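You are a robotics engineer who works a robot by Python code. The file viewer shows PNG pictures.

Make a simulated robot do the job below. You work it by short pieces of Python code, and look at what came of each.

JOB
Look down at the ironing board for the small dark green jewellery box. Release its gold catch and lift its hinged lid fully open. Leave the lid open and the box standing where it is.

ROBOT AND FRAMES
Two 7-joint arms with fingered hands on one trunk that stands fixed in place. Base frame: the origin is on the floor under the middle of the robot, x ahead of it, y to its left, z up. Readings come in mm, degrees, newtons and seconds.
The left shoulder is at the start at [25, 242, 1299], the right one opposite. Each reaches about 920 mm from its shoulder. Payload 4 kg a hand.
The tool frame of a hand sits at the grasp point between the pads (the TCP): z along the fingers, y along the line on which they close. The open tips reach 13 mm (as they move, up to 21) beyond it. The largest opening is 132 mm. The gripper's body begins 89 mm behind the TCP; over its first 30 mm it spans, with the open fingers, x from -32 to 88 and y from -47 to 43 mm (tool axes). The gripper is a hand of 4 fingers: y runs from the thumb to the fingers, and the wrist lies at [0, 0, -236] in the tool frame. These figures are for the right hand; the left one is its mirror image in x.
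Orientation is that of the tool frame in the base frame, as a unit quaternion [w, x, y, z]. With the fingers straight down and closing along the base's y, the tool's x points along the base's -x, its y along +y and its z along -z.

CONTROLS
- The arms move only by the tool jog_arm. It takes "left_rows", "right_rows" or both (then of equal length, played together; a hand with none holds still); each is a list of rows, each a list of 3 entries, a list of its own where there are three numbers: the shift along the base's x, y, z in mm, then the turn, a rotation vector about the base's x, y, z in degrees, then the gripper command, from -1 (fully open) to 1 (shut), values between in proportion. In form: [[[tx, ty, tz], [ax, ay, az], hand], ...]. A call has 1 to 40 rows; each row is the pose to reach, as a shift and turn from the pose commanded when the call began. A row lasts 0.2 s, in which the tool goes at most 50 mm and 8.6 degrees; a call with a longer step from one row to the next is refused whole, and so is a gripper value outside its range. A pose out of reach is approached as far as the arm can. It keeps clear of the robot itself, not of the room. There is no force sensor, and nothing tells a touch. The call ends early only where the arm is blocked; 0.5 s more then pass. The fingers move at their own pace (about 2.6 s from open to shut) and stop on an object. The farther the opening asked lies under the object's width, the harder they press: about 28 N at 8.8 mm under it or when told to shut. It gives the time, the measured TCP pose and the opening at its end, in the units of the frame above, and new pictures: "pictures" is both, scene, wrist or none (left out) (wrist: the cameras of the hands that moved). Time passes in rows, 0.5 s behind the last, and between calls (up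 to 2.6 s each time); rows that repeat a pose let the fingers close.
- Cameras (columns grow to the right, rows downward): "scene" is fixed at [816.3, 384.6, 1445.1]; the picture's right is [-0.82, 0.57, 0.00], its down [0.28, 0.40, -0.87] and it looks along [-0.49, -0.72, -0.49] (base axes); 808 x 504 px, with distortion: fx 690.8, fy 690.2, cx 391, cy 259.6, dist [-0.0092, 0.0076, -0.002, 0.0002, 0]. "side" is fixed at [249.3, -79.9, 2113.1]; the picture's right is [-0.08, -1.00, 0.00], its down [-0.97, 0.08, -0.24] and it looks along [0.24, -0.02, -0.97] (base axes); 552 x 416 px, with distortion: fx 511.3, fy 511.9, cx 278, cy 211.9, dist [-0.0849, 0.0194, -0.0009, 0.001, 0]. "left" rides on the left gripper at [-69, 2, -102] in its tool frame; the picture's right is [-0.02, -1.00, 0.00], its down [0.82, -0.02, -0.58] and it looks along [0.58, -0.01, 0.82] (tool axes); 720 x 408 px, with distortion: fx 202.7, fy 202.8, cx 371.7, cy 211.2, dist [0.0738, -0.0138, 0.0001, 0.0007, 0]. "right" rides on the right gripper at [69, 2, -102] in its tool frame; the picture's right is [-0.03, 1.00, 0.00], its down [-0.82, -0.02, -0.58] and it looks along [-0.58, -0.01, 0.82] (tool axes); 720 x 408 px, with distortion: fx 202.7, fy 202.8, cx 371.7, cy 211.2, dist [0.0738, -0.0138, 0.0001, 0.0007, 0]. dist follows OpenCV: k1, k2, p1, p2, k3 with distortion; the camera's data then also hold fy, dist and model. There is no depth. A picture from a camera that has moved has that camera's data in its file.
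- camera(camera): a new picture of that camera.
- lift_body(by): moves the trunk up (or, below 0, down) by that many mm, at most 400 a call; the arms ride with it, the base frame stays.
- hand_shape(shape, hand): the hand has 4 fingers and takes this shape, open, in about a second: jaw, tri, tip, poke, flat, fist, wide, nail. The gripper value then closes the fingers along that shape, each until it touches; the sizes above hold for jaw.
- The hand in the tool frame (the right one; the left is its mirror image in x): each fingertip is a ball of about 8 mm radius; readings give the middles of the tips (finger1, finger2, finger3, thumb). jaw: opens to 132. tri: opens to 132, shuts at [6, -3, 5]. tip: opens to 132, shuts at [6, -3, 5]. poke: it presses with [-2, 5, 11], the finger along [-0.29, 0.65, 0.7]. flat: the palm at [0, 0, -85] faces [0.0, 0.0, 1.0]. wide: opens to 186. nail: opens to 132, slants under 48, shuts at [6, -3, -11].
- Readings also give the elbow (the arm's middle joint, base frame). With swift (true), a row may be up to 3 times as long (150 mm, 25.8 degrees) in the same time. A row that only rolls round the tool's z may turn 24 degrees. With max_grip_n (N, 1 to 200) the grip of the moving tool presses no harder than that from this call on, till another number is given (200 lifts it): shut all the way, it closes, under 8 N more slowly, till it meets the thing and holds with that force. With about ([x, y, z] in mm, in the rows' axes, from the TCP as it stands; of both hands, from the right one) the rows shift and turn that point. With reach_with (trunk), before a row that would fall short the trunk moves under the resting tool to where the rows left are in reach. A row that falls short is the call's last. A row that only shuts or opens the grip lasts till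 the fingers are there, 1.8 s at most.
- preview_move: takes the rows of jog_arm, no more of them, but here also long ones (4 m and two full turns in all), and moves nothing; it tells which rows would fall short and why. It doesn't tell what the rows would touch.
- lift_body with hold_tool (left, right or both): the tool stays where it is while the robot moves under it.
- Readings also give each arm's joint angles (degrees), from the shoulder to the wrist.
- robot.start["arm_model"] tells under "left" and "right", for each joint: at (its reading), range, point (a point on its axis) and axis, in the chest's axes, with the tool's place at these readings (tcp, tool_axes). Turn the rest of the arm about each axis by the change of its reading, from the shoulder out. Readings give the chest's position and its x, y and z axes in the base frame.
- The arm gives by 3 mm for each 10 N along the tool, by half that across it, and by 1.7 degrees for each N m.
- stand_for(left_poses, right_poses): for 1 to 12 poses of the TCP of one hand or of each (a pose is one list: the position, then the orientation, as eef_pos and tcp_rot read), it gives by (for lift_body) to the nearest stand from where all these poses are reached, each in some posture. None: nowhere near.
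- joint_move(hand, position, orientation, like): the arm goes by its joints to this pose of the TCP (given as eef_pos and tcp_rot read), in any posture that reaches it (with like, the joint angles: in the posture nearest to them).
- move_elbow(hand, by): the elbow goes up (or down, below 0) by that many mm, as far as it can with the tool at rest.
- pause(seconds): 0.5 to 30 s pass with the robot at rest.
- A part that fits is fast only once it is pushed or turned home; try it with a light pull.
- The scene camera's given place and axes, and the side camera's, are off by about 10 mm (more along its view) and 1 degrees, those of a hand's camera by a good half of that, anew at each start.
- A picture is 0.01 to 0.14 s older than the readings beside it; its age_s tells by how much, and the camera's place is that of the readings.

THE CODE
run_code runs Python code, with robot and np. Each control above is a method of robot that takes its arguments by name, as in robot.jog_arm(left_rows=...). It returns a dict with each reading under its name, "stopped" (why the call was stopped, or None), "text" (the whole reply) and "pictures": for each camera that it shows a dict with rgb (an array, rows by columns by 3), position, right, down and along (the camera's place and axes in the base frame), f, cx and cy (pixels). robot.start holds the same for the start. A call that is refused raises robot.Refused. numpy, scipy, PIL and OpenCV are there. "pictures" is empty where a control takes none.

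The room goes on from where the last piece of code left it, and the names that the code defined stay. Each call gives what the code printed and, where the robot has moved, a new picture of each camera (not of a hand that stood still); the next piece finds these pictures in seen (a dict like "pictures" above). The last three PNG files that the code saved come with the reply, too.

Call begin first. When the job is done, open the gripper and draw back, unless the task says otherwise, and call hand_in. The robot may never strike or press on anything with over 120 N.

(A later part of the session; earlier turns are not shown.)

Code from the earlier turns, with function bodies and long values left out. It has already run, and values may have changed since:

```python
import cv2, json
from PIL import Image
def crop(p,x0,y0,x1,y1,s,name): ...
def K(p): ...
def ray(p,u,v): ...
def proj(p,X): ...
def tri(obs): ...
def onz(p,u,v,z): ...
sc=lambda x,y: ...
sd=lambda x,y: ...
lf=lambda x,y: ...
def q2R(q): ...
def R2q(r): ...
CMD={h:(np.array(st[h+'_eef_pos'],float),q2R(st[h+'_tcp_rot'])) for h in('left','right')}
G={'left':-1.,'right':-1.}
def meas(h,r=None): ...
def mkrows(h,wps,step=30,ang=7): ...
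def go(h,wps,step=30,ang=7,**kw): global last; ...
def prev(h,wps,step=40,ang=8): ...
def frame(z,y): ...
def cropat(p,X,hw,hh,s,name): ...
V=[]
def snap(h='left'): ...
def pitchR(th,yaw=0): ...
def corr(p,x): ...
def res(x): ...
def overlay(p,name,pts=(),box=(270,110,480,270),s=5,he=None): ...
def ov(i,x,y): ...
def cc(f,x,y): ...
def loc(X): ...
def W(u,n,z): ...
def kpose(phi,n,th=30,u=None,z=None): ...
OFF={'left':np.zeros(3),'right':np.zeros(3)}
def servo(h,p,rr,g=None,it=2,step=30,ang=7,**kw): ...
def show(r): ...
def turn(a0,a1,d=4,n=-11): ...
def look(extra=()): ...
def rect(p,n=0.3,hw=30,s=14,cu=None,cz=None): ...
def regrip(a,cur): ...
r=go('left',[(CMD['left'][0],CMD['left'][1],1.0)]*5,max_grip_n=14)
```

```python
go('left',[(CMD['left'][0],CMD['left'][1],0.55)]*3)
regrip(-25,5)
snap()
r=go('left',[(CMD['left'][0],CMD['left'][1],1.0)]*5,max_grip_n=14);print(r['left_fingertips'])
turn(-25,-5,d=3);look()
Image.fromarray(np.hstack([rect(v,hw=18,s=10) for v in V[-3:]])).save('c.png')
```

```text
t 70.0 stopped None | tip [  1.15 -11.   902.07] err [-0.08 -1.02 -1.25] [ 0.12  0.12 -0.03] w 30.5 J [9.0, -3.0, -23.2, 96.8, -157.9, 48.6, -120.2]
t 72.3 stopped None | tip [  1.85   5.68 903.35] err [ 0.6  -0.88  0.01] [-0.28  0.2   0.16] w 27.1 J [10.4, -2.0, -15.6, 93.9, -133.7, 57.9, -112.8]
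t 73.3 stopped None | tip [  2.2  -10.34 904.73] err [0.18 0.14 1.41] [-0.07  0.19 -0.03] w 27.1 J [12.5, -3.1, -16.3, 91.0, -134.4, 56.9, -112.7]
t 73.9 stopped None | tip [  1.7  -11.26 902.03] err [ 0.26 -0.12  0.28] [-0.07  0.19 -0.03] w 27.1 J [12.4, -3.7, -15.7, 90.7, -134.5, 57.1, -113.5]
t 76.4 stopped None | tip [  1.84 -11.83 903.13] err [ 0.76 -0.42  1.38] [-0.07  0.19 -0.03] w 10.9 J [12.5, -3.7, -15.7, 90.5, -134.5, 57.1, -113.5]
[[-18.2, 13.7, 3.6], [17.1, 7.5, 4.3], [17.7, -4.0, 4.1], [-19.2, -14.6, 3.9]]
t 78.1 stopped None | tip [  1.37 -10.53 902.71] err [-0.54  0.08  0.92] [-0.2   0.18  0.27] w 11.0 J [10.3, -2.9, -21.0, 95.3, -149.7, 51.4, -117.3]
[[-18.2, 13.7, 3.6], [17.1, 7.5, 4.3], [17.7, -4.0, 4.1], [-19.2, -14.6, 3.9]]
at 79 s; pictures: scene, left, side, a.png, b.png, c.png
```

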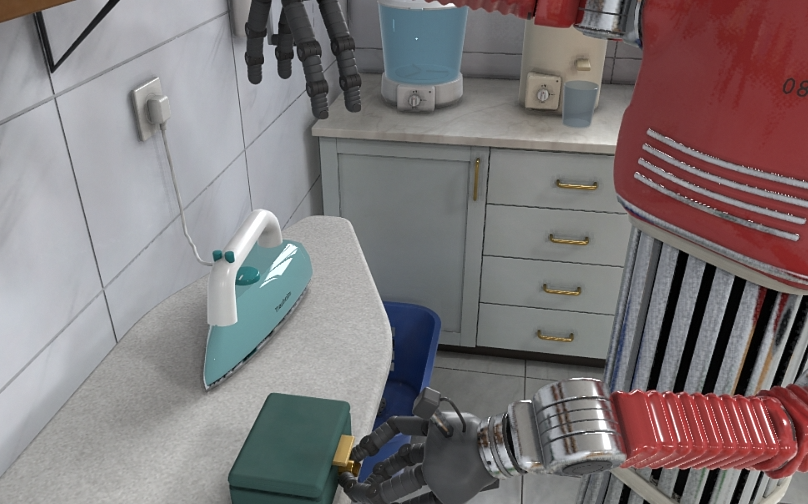

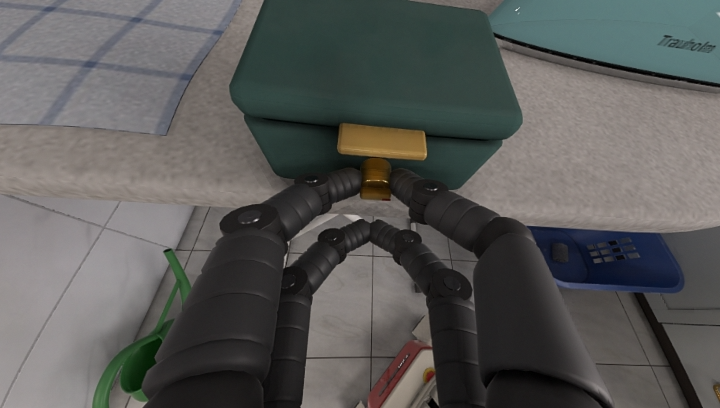

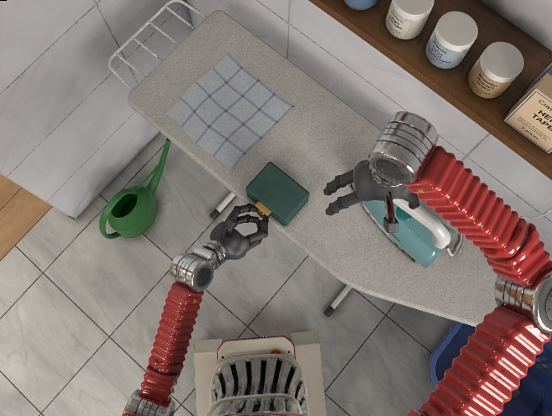

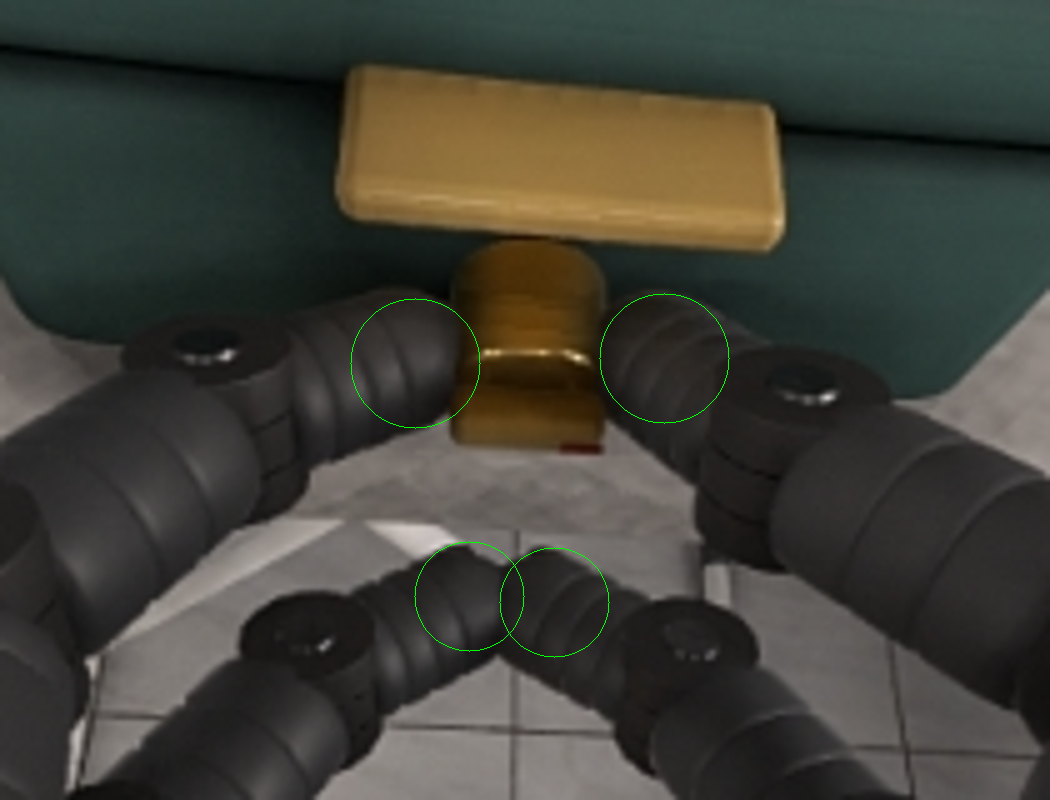

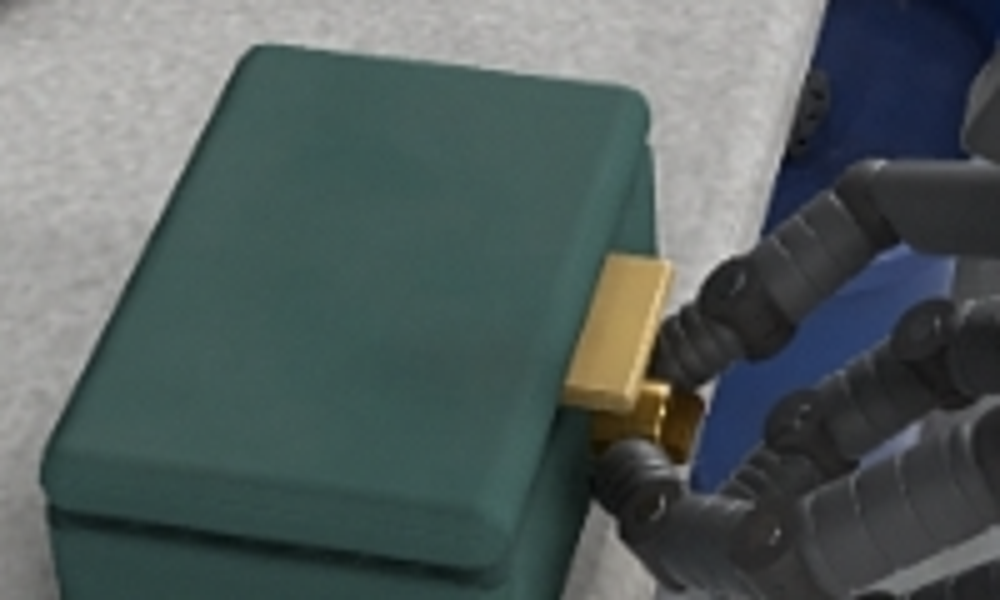

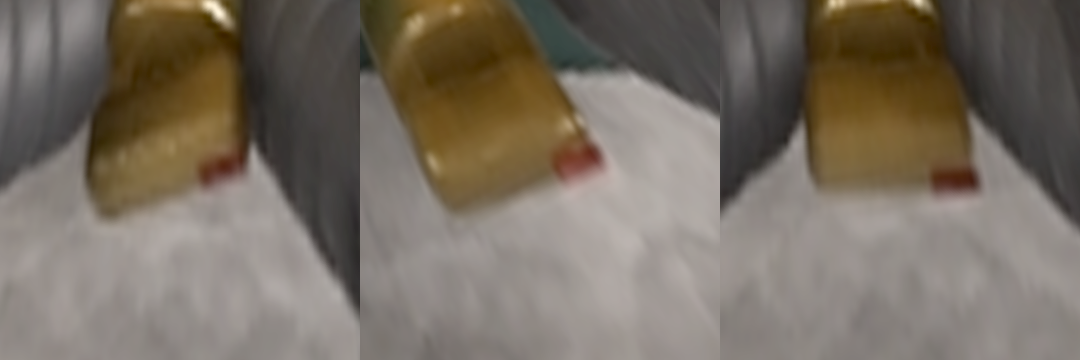

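```python
turn(-5,2,d=2.5);snap()
go('left',[(CMD['left'][0],CMD['left'][1],0.55)]*3)
p,rr=kpose(0,25);go('left',[(kpose(2,8)[0],kpose(2,8)[1]),(p,rr)],step=10)
look()
Image.fromarray(np.hstack([rect(v,hw=18,s=10) for v in V[-3:]])).save('c.png')
```

```text
t 79.7 stopped None | tip [  2.44 -11.97 902.81] err [ 1.26 -0.21  0.96] [-0.38  0.03  0.27] w 11.0 J [9.6, -2.6, -23.0, 96.3, -155.3, 49.0, -118.5]
[[-18.2, 13.7, 3.6], [17.1, 7.5, 4.3], [17.7, -4.0, 4.1], [-19.2, -14.6, 3.9]]
t 81.9 stopped None | tip [  2.71 -12.23 901.55] err [ 1.66 -0.11 -0.24] [ 0.04 -0.04  0.22] w 28.8 J [9.6, -2.6, -23.0, 96.2, -155.7, 48.9, -118.6]
t 83.2 stopped None | tip [  0.26  25.98 902.88] err [-1.75 -0.4  -0.34] [-0.15 -0.01 -0.18] w 29.0 J [5.3, 0.6, -21.4, 102.5, -151.9, 51.3, -119.0]
at 84 s; pictures: scene, left, side, a.png, b.png, c.png
```

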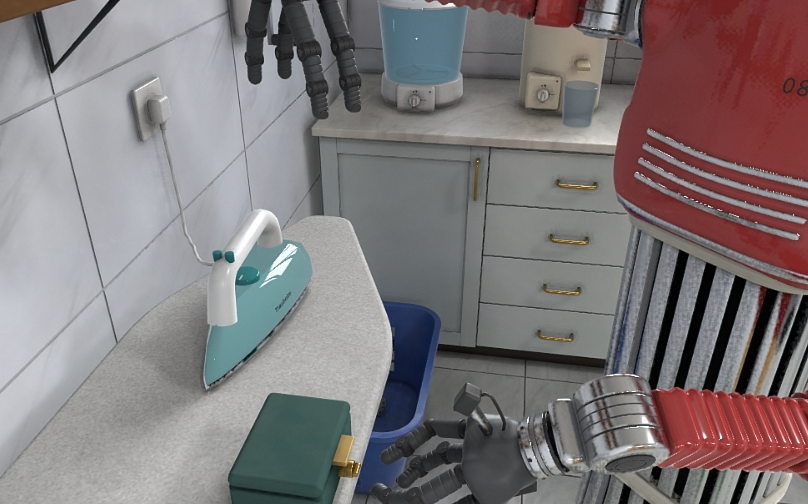

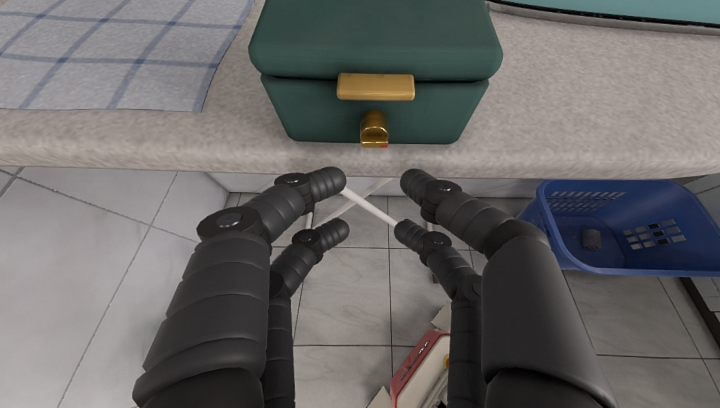

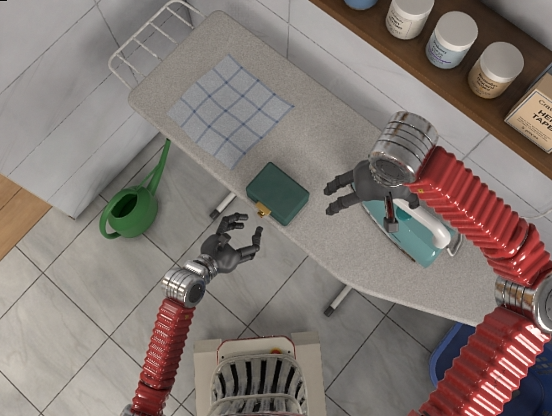

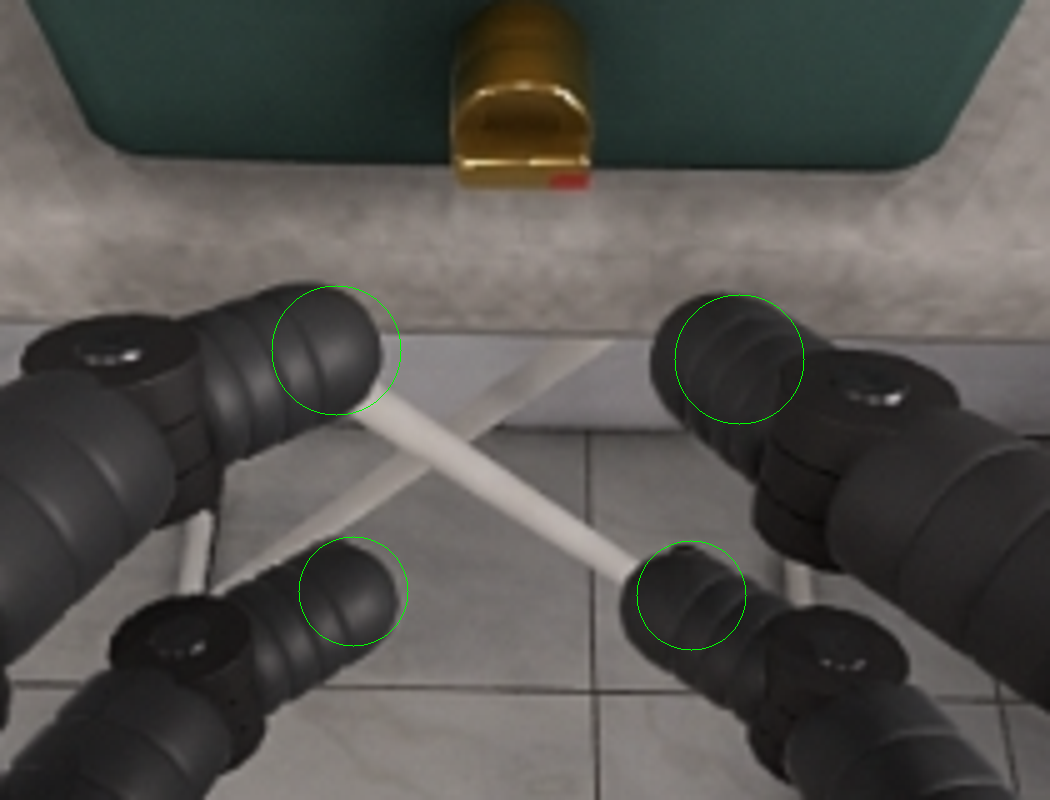

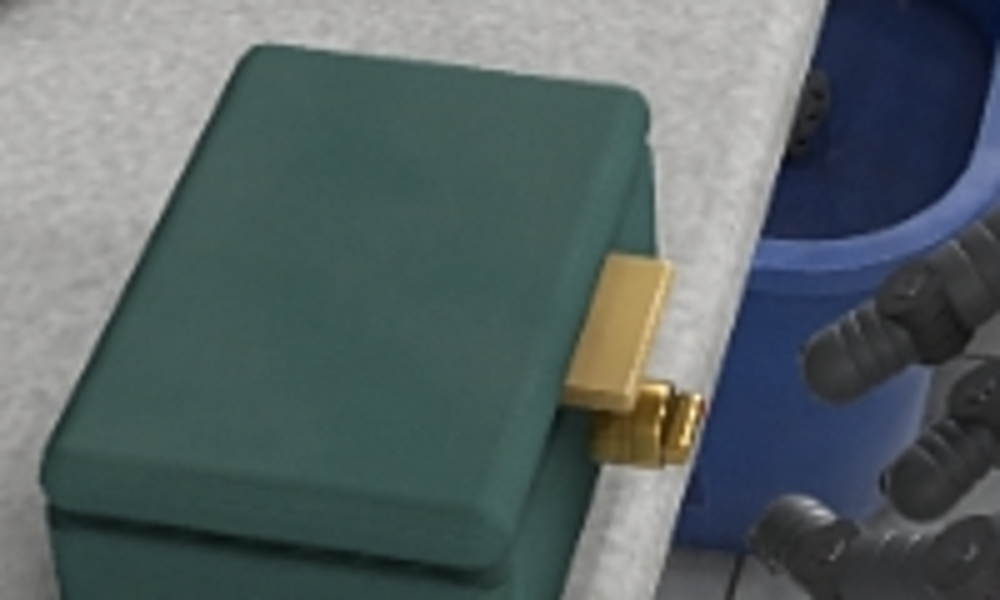

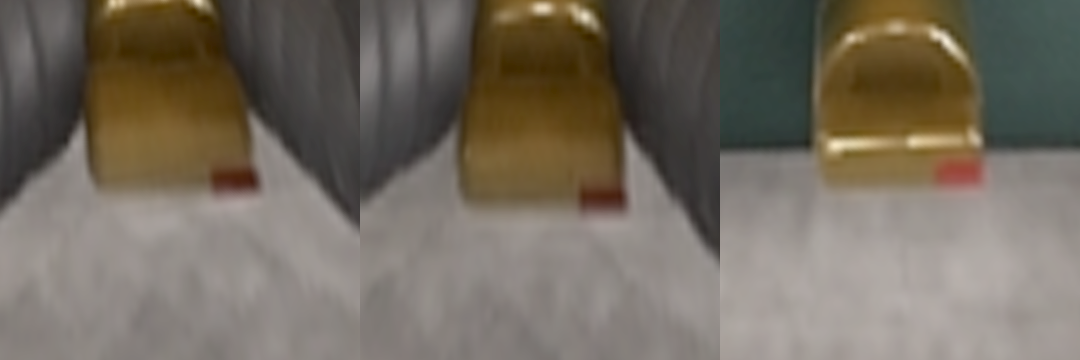

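```python
OFF['left']=np.zeros(3);KU=1.6
r=robot.move_elbow(hand='left',by=25);last=r;show(r)
servo('left',*kpose(0,14,z=912.5),g=0.68,it=2)
servo('left',*kpose(0,-12,z=912.5),it=1,step=7)
print(last['left_fingertips'])
q=look()
HN,HZ=-119.,924.
def lpose(al,rad=106.5,off=-5.5,th=30):
    a=np.radians(al)
    return kpose(0,HN+rad*np.cos(a)-off*np.sin(a),th,z=HZ+rad*np.sin(a)+off*np.cos(a))
prev('left',[lpose(a) for a in range(0,125,10)])
```

```text
t 85.0 stopped None | tip [ -0.22  25.89 903.37] err [-2.05 -0.8   0.16] [-0.13  0.04 -0.14] w 29.0 J [14.1, 15.8, -38.3, 102.6, -153.9, 42.6, -95.9]
t 85.6 stopped None | tip [  2.43  14.69 911.53] err [ 0.12  1.12 -0.94] [ 0.06  0.07 -0.2 ] w 24.5 J [15.7, 14.6, -38.3, 102.1, -154.2, 44.1, -95.4]
t 86.3 stopped None | tip [  2.22  14.48 913.23] err [ 0.23  1.94 -0.19] [ 0.06  0.07 -0.2 ] w 20.7 J [15.8, 14.5, -38.3, 102.1, -154.1, 44.2, -95.4]
t 87.4 stopped None | tip [  1.65 -12.68 913.33] err [ 0.65  0.72 -0.09] [ 0.06  0.07 -0.2 ] w 20.5 J [18.9, 11.5, -39.2, 97.2, -154.4, 43.6, -95.7]
[[-17.4, 17.8, 4.4], [17.7, 18.7, 5.0], [18.1, -17.9, 5.1], [-18.2, -17.5, 5.1]]
13 every row is in reach
left fingertips at the last pose, as now bent (base frame): [[682.0, -162.0, 1019.0], [670.0, -150.0, 988.0], [644.0, -175.0, 988.0], [657.0, -188.0, 1019.0]]
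at 88 s; pictures: scene, left, side, a.png, b.png
```

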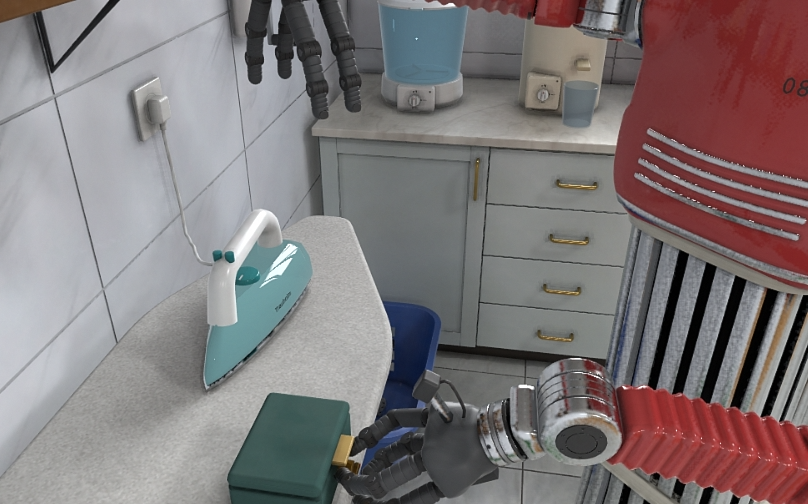

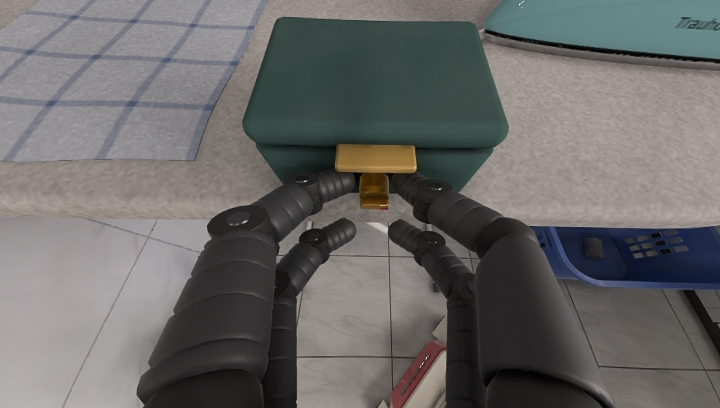

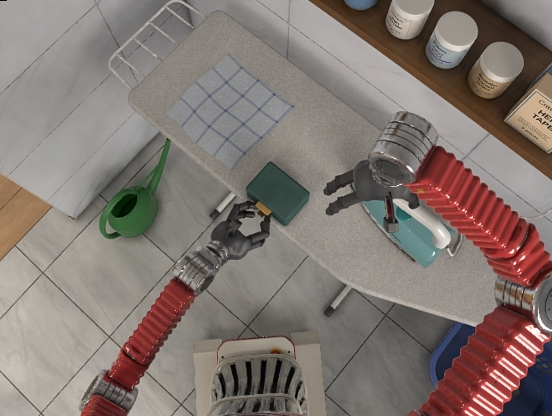

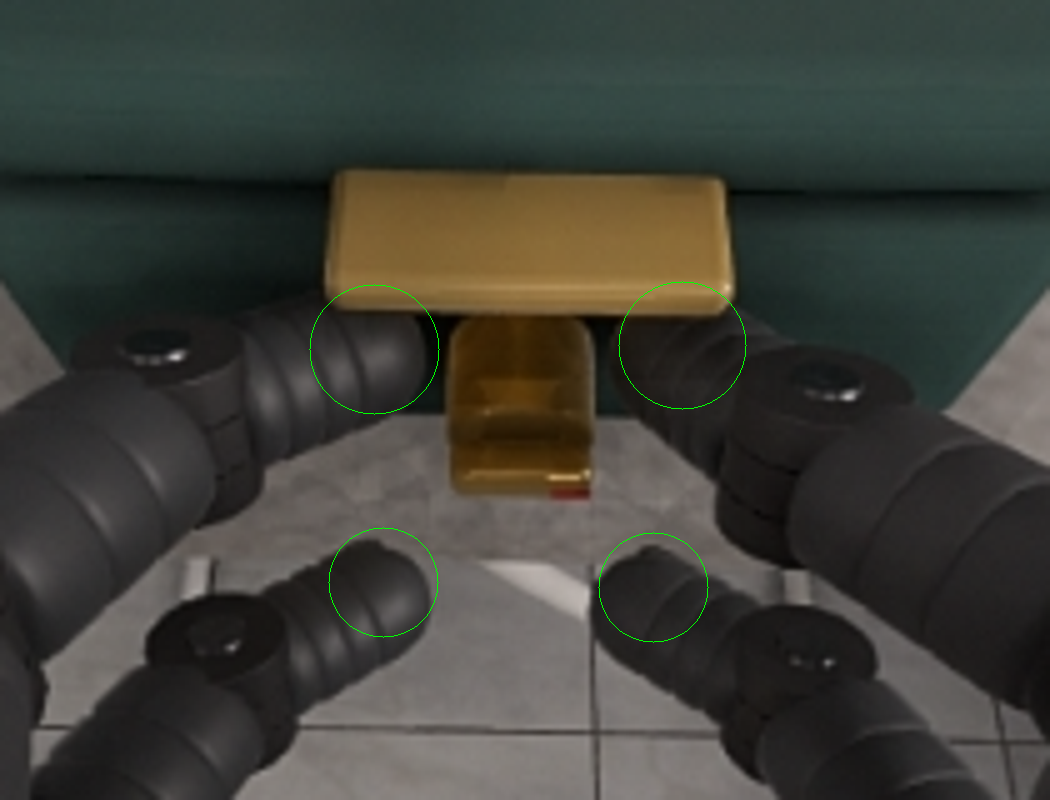

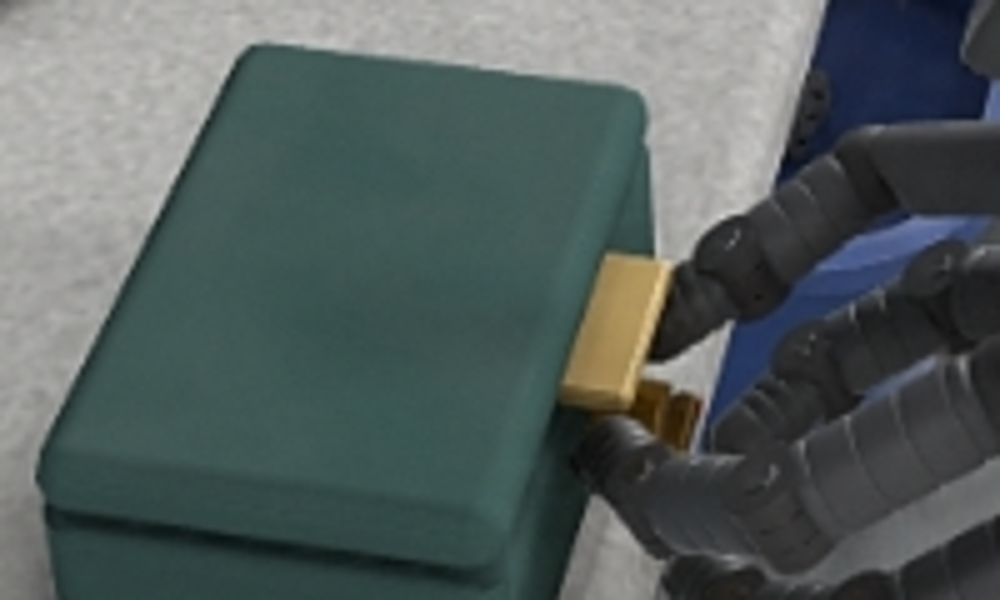

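```python
KU=1.0
def arc(a0,a1,d=2,rad=107,th0=30,th1=30,rad1=None,g=None):
    k=int(np.ceil(abs(a1-a0)/d));w=[];rad1=rad if rad1 is None else rad1
    for t in np.linspace(0,1,k+1)[1:]:
        p,rr=lpose(a0+(a1-a0)*t,rad+(rad1-rad)*t,th=th0+(th1-th0)*t);w.append((p+OFF['left'],rr,G['left'] if g is None else g))
    return go('left',w)
arc(-3,4,d=1,rad=107.5);look()
```

```text
t 89.8 stopped None | tip [  0.38 -11.56 926.41] err [-0.19  0.61 -0.5 ] [ 0.09  0.16 -0.23] w 22.6 J [19.2, 11.6, -38.9, 99.5, -154.9, 46.0, -94.6]
at 90 s; pictures: scene, left, side, a.png, b.png
```

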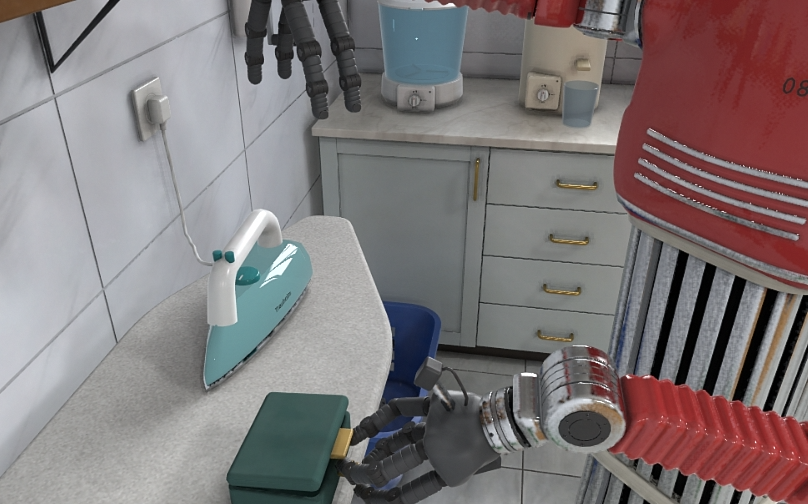

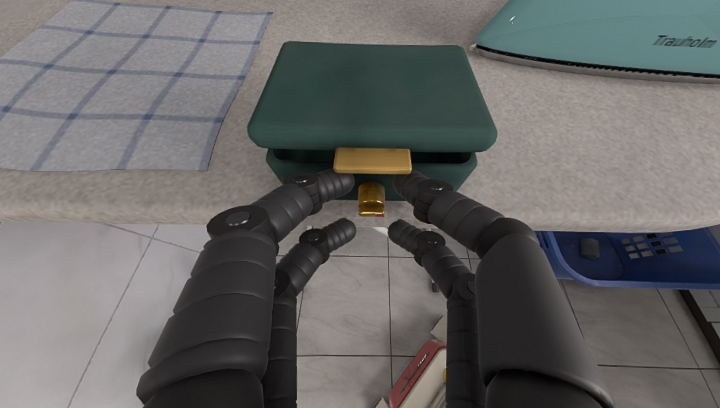

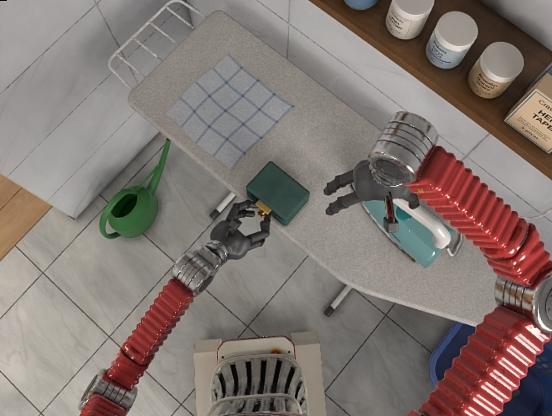

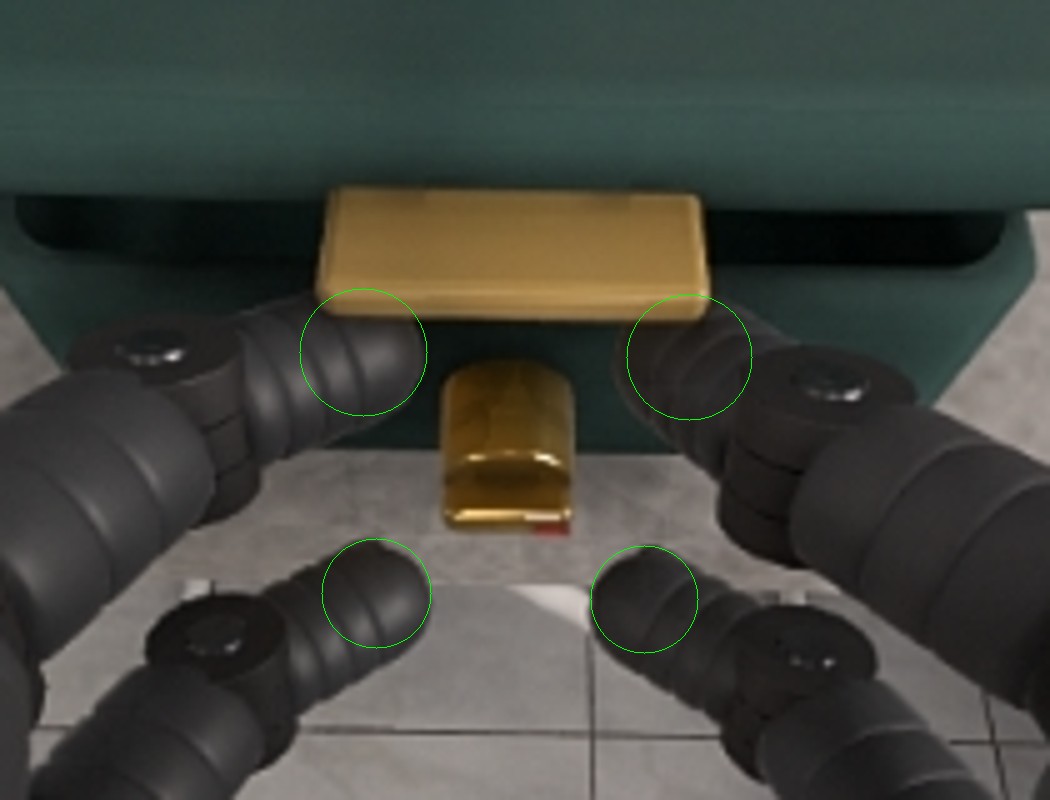

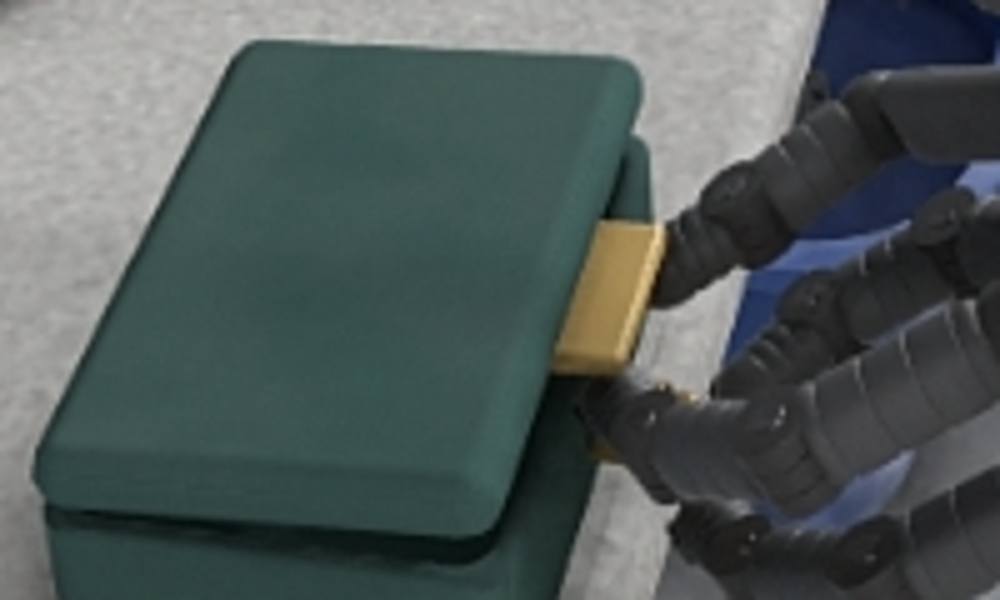

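```python
def look2():
    q=snap();overlay(q,'a.png',box=(230,60,510,340),s=4)
    crop(robot.camera(camera='scene')['pictures']['scene'],160,304,420,504,4,'b.png');return q
arc(4,14,d=2,rad=107.5,rad1=106);arc(14,35,d=2,rad=106,rad1=104);q35=look2()
```

```text
t 91.7 stopped None | tip [  1.19 -14.46 945.12] err [-0.02  1.54 -0.1 ] [ 0.04  0.18 -0.14] w 21.3 J [20.5, 11.3, -38.6, 101.1, -155.0, 48.6, -93.5]
t 94.3 stopped None | tip [ -0.51 -31.11 980.86] err [-0.62 -0.26  0.76] [-0.03  0.   -0.09] w 22.2 J [24.1, 9.4, -38.6, 102.1, -155.5, 53.3, -91.5]
at 95 s; pictures: scene, left, side, a.png, b.png
```

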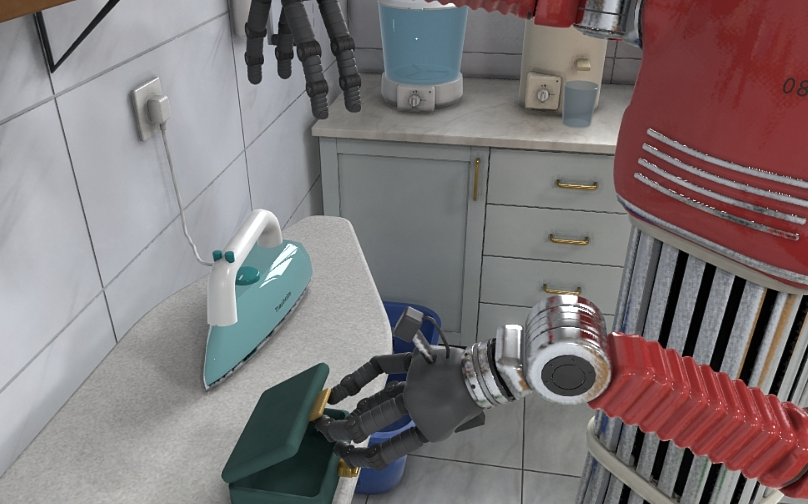

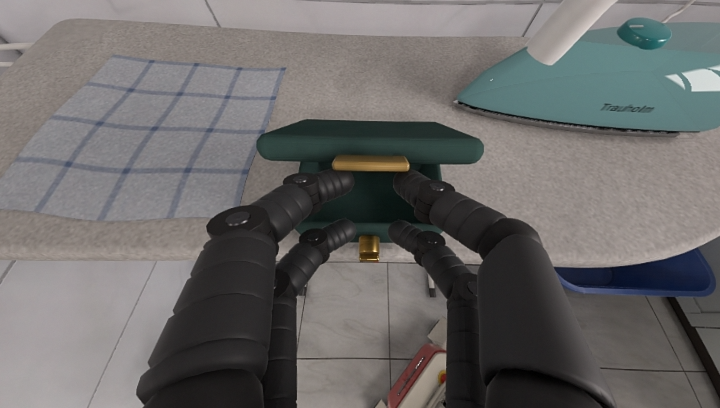

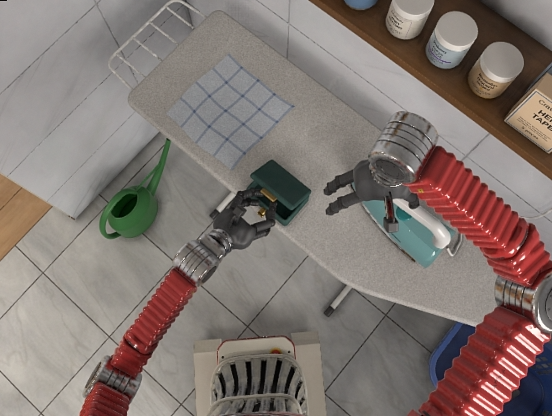

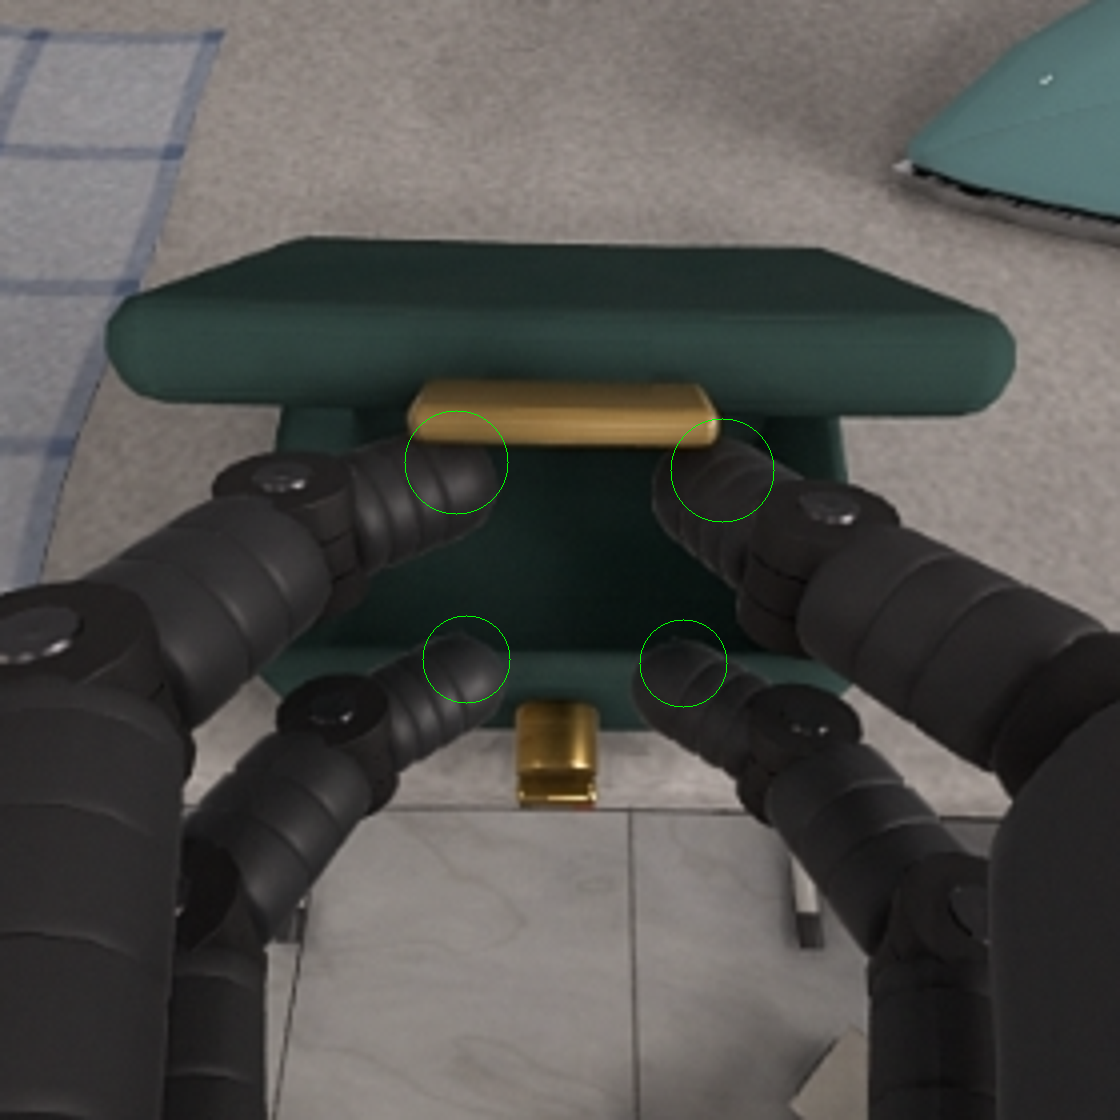

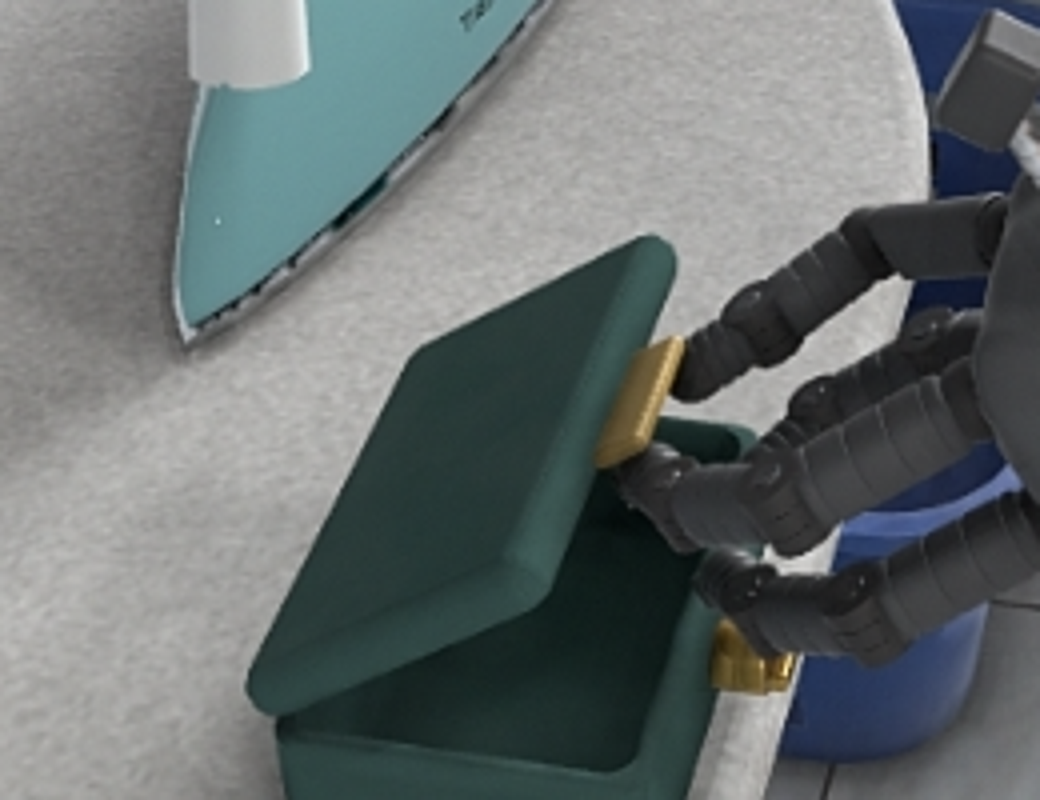

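```python
KU=1.8
arc(35,75,d=2,rad=104,rad1=102,th0=30,th1=36,g=0.76);look2()
```

```text
t 99.2 stopped None | tip [   1.37  -88.96 1023.38] err [ 1.06 -0.37  1.27] [-0.15 -0.18 -0.17] w 15.5 J [36.4, 2.2, -39.8, 93.1, -154.8, 63.5, -88.7]
at 100 s; pictures: scene, left, side, a.png, b.png
```

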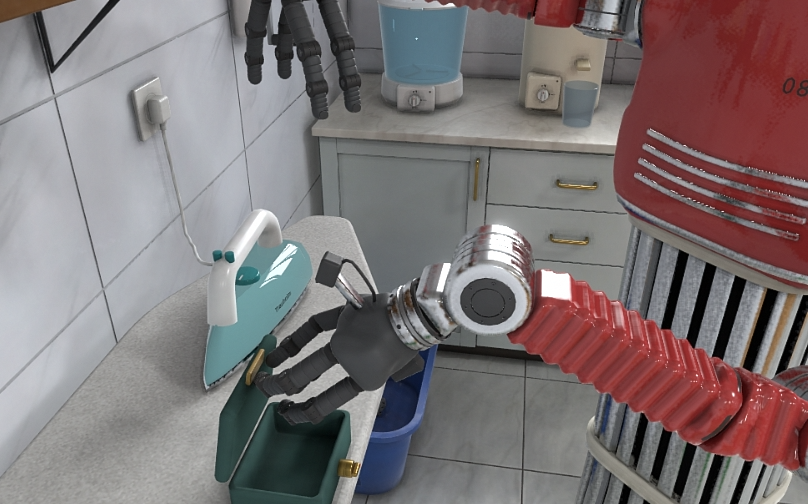

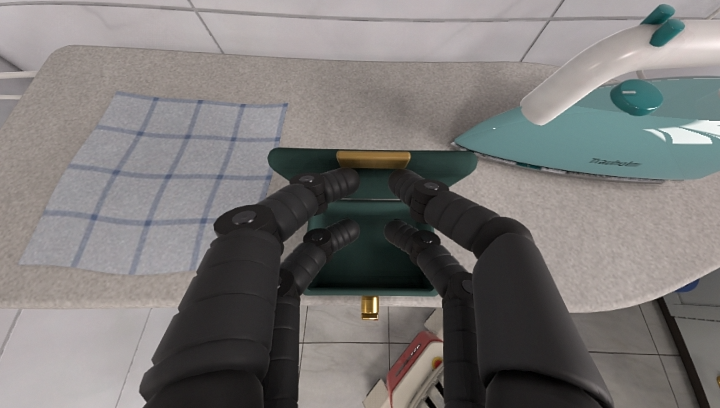

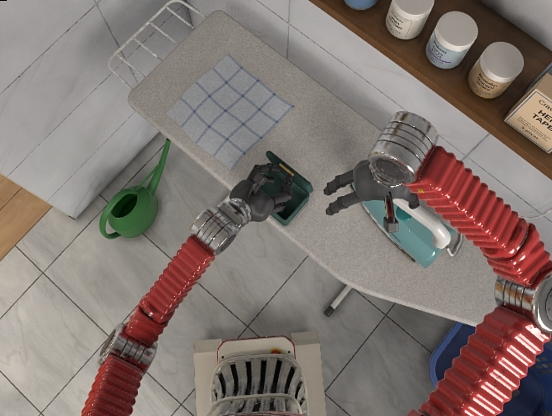

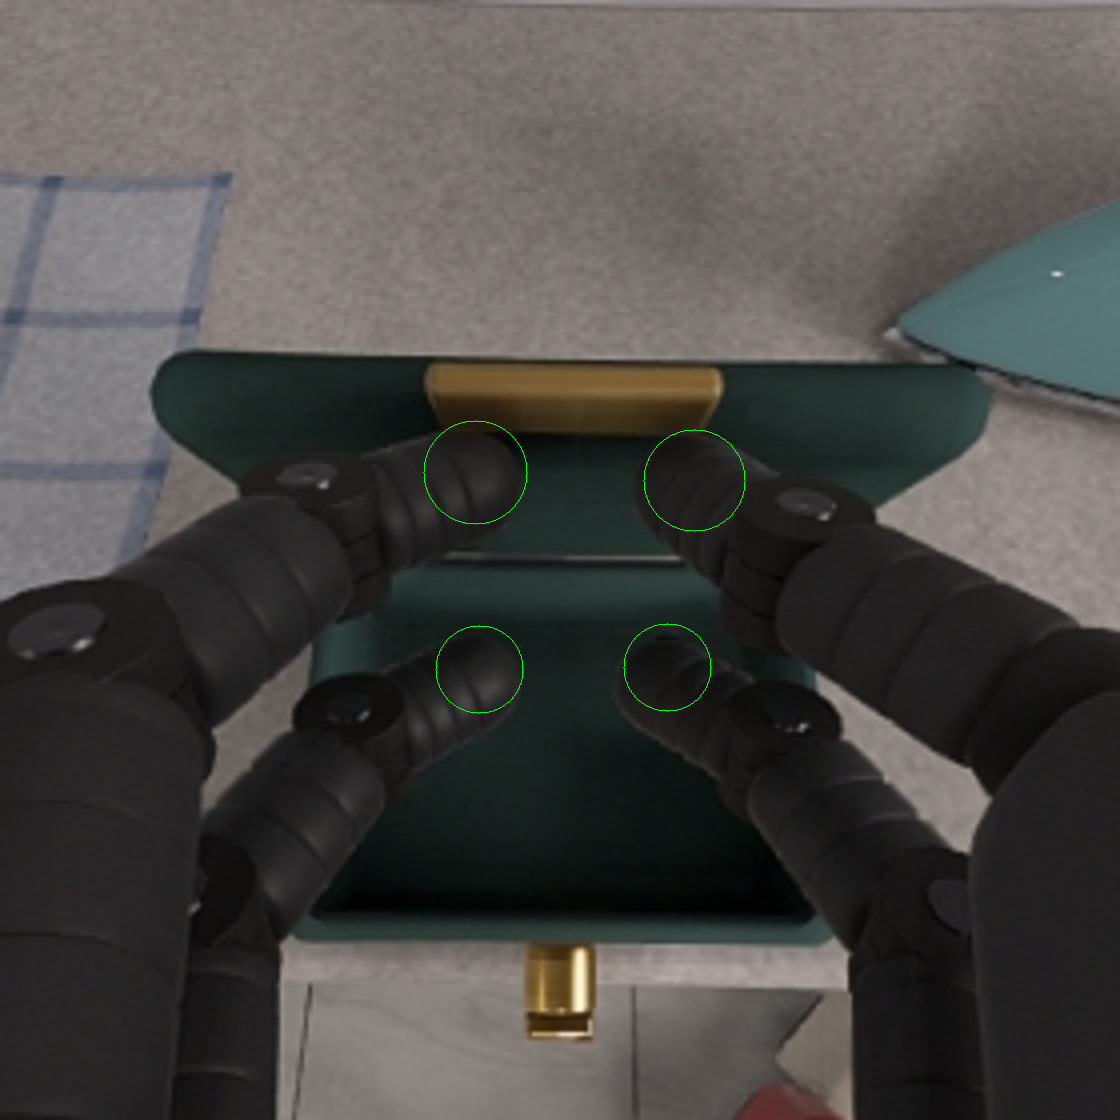

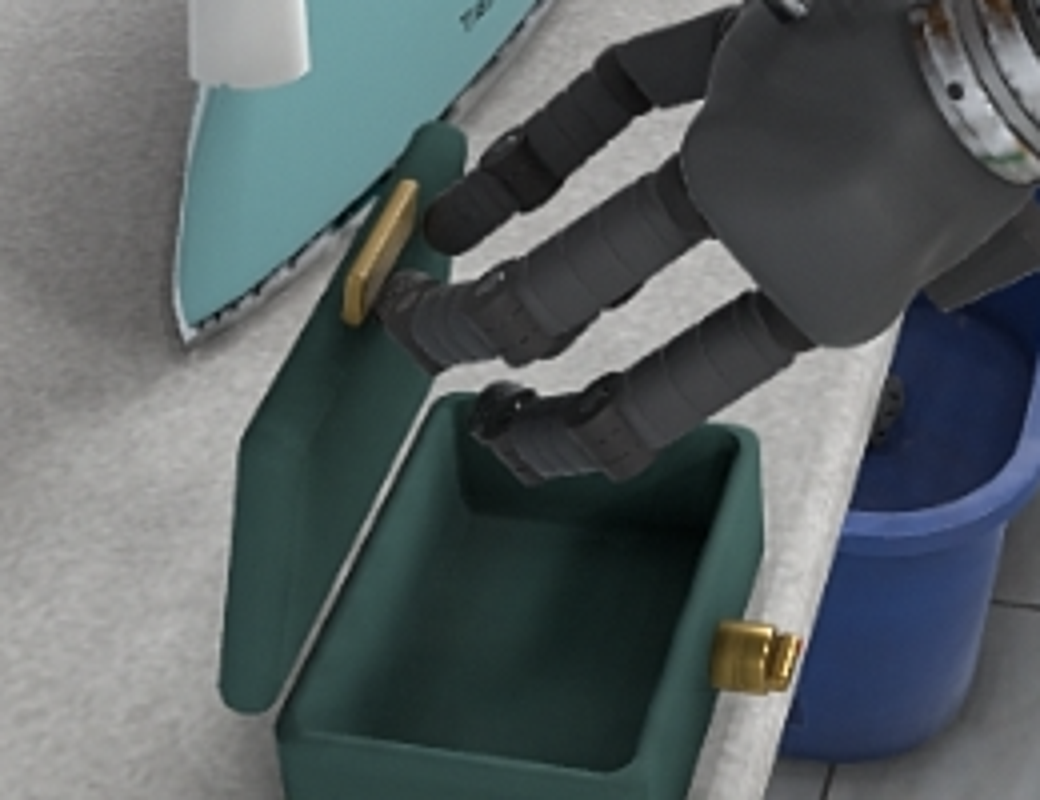

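```python
S0=robot.camera(camera='scene')['pictures']['scene']
def boxshift(S):
    a=cv2.cvtColor(S0['rgb'],cv2.COLOR_RGB2GRAY).astype(np.float32);b=cv2.cvtColor(S['rgb'],cv2.COLOR_RGB2GRAY).astype(np.float32)
    t=cv2.resize(a[456:482,330:362],None,fx=6,fy=6,interpolation=cv2.INTER_CUBIC);im=cv2.resize(b[441:497,315:377],None,fx=6,fy=6,interpolation=cv2.INTER_CUBIC)
    m=cv2.matchTemplate(im,t,cv2.TM_CCOEFF_NORMED);_,mx,_,l=cv2.minMaxLoc(m);return np.array(l)/6-15,round(mx,3)
arc(75,90,d=1.5,rad=102,th0=36,th1=40)
S=robot.camera(camera='scene')['pictures']['scene'];print(boxshift(S));crop(S,160,304,420,504,4,'c.png')
arc(90,97,d=1,rad=102,th0=40,th1=42)
S=robot.camera(camera='scene')['pictures']['scene'];print(boxshift(S));q=look2()
```

```text
t 101.9 stopped None | tip [   0.92 -114.35 1026.3 ] err [ 0.15 -0.06 -0.65] [ 0.17 -0.2  -0.08] w 16.0 J [41.7, -1.9, -40.1, 85.8, -154.6, 67.1, -88.9]
(array([0., 0.]), 0.999)
t 103.8 stopped None | tip [   2.03 -127.47 1027.32] err [1.38 0.21 0.4 ] [-0.18 -0.12 -0.12] w 15.9 J [45.7, -2.2, -42.8, 81.5, -152.5, 66.9, -86.8]
(array([ 0.83, -5.  ]), 0.808)
at 104 s; pictures: scene, left, side, c.png, a.png, b.png
```

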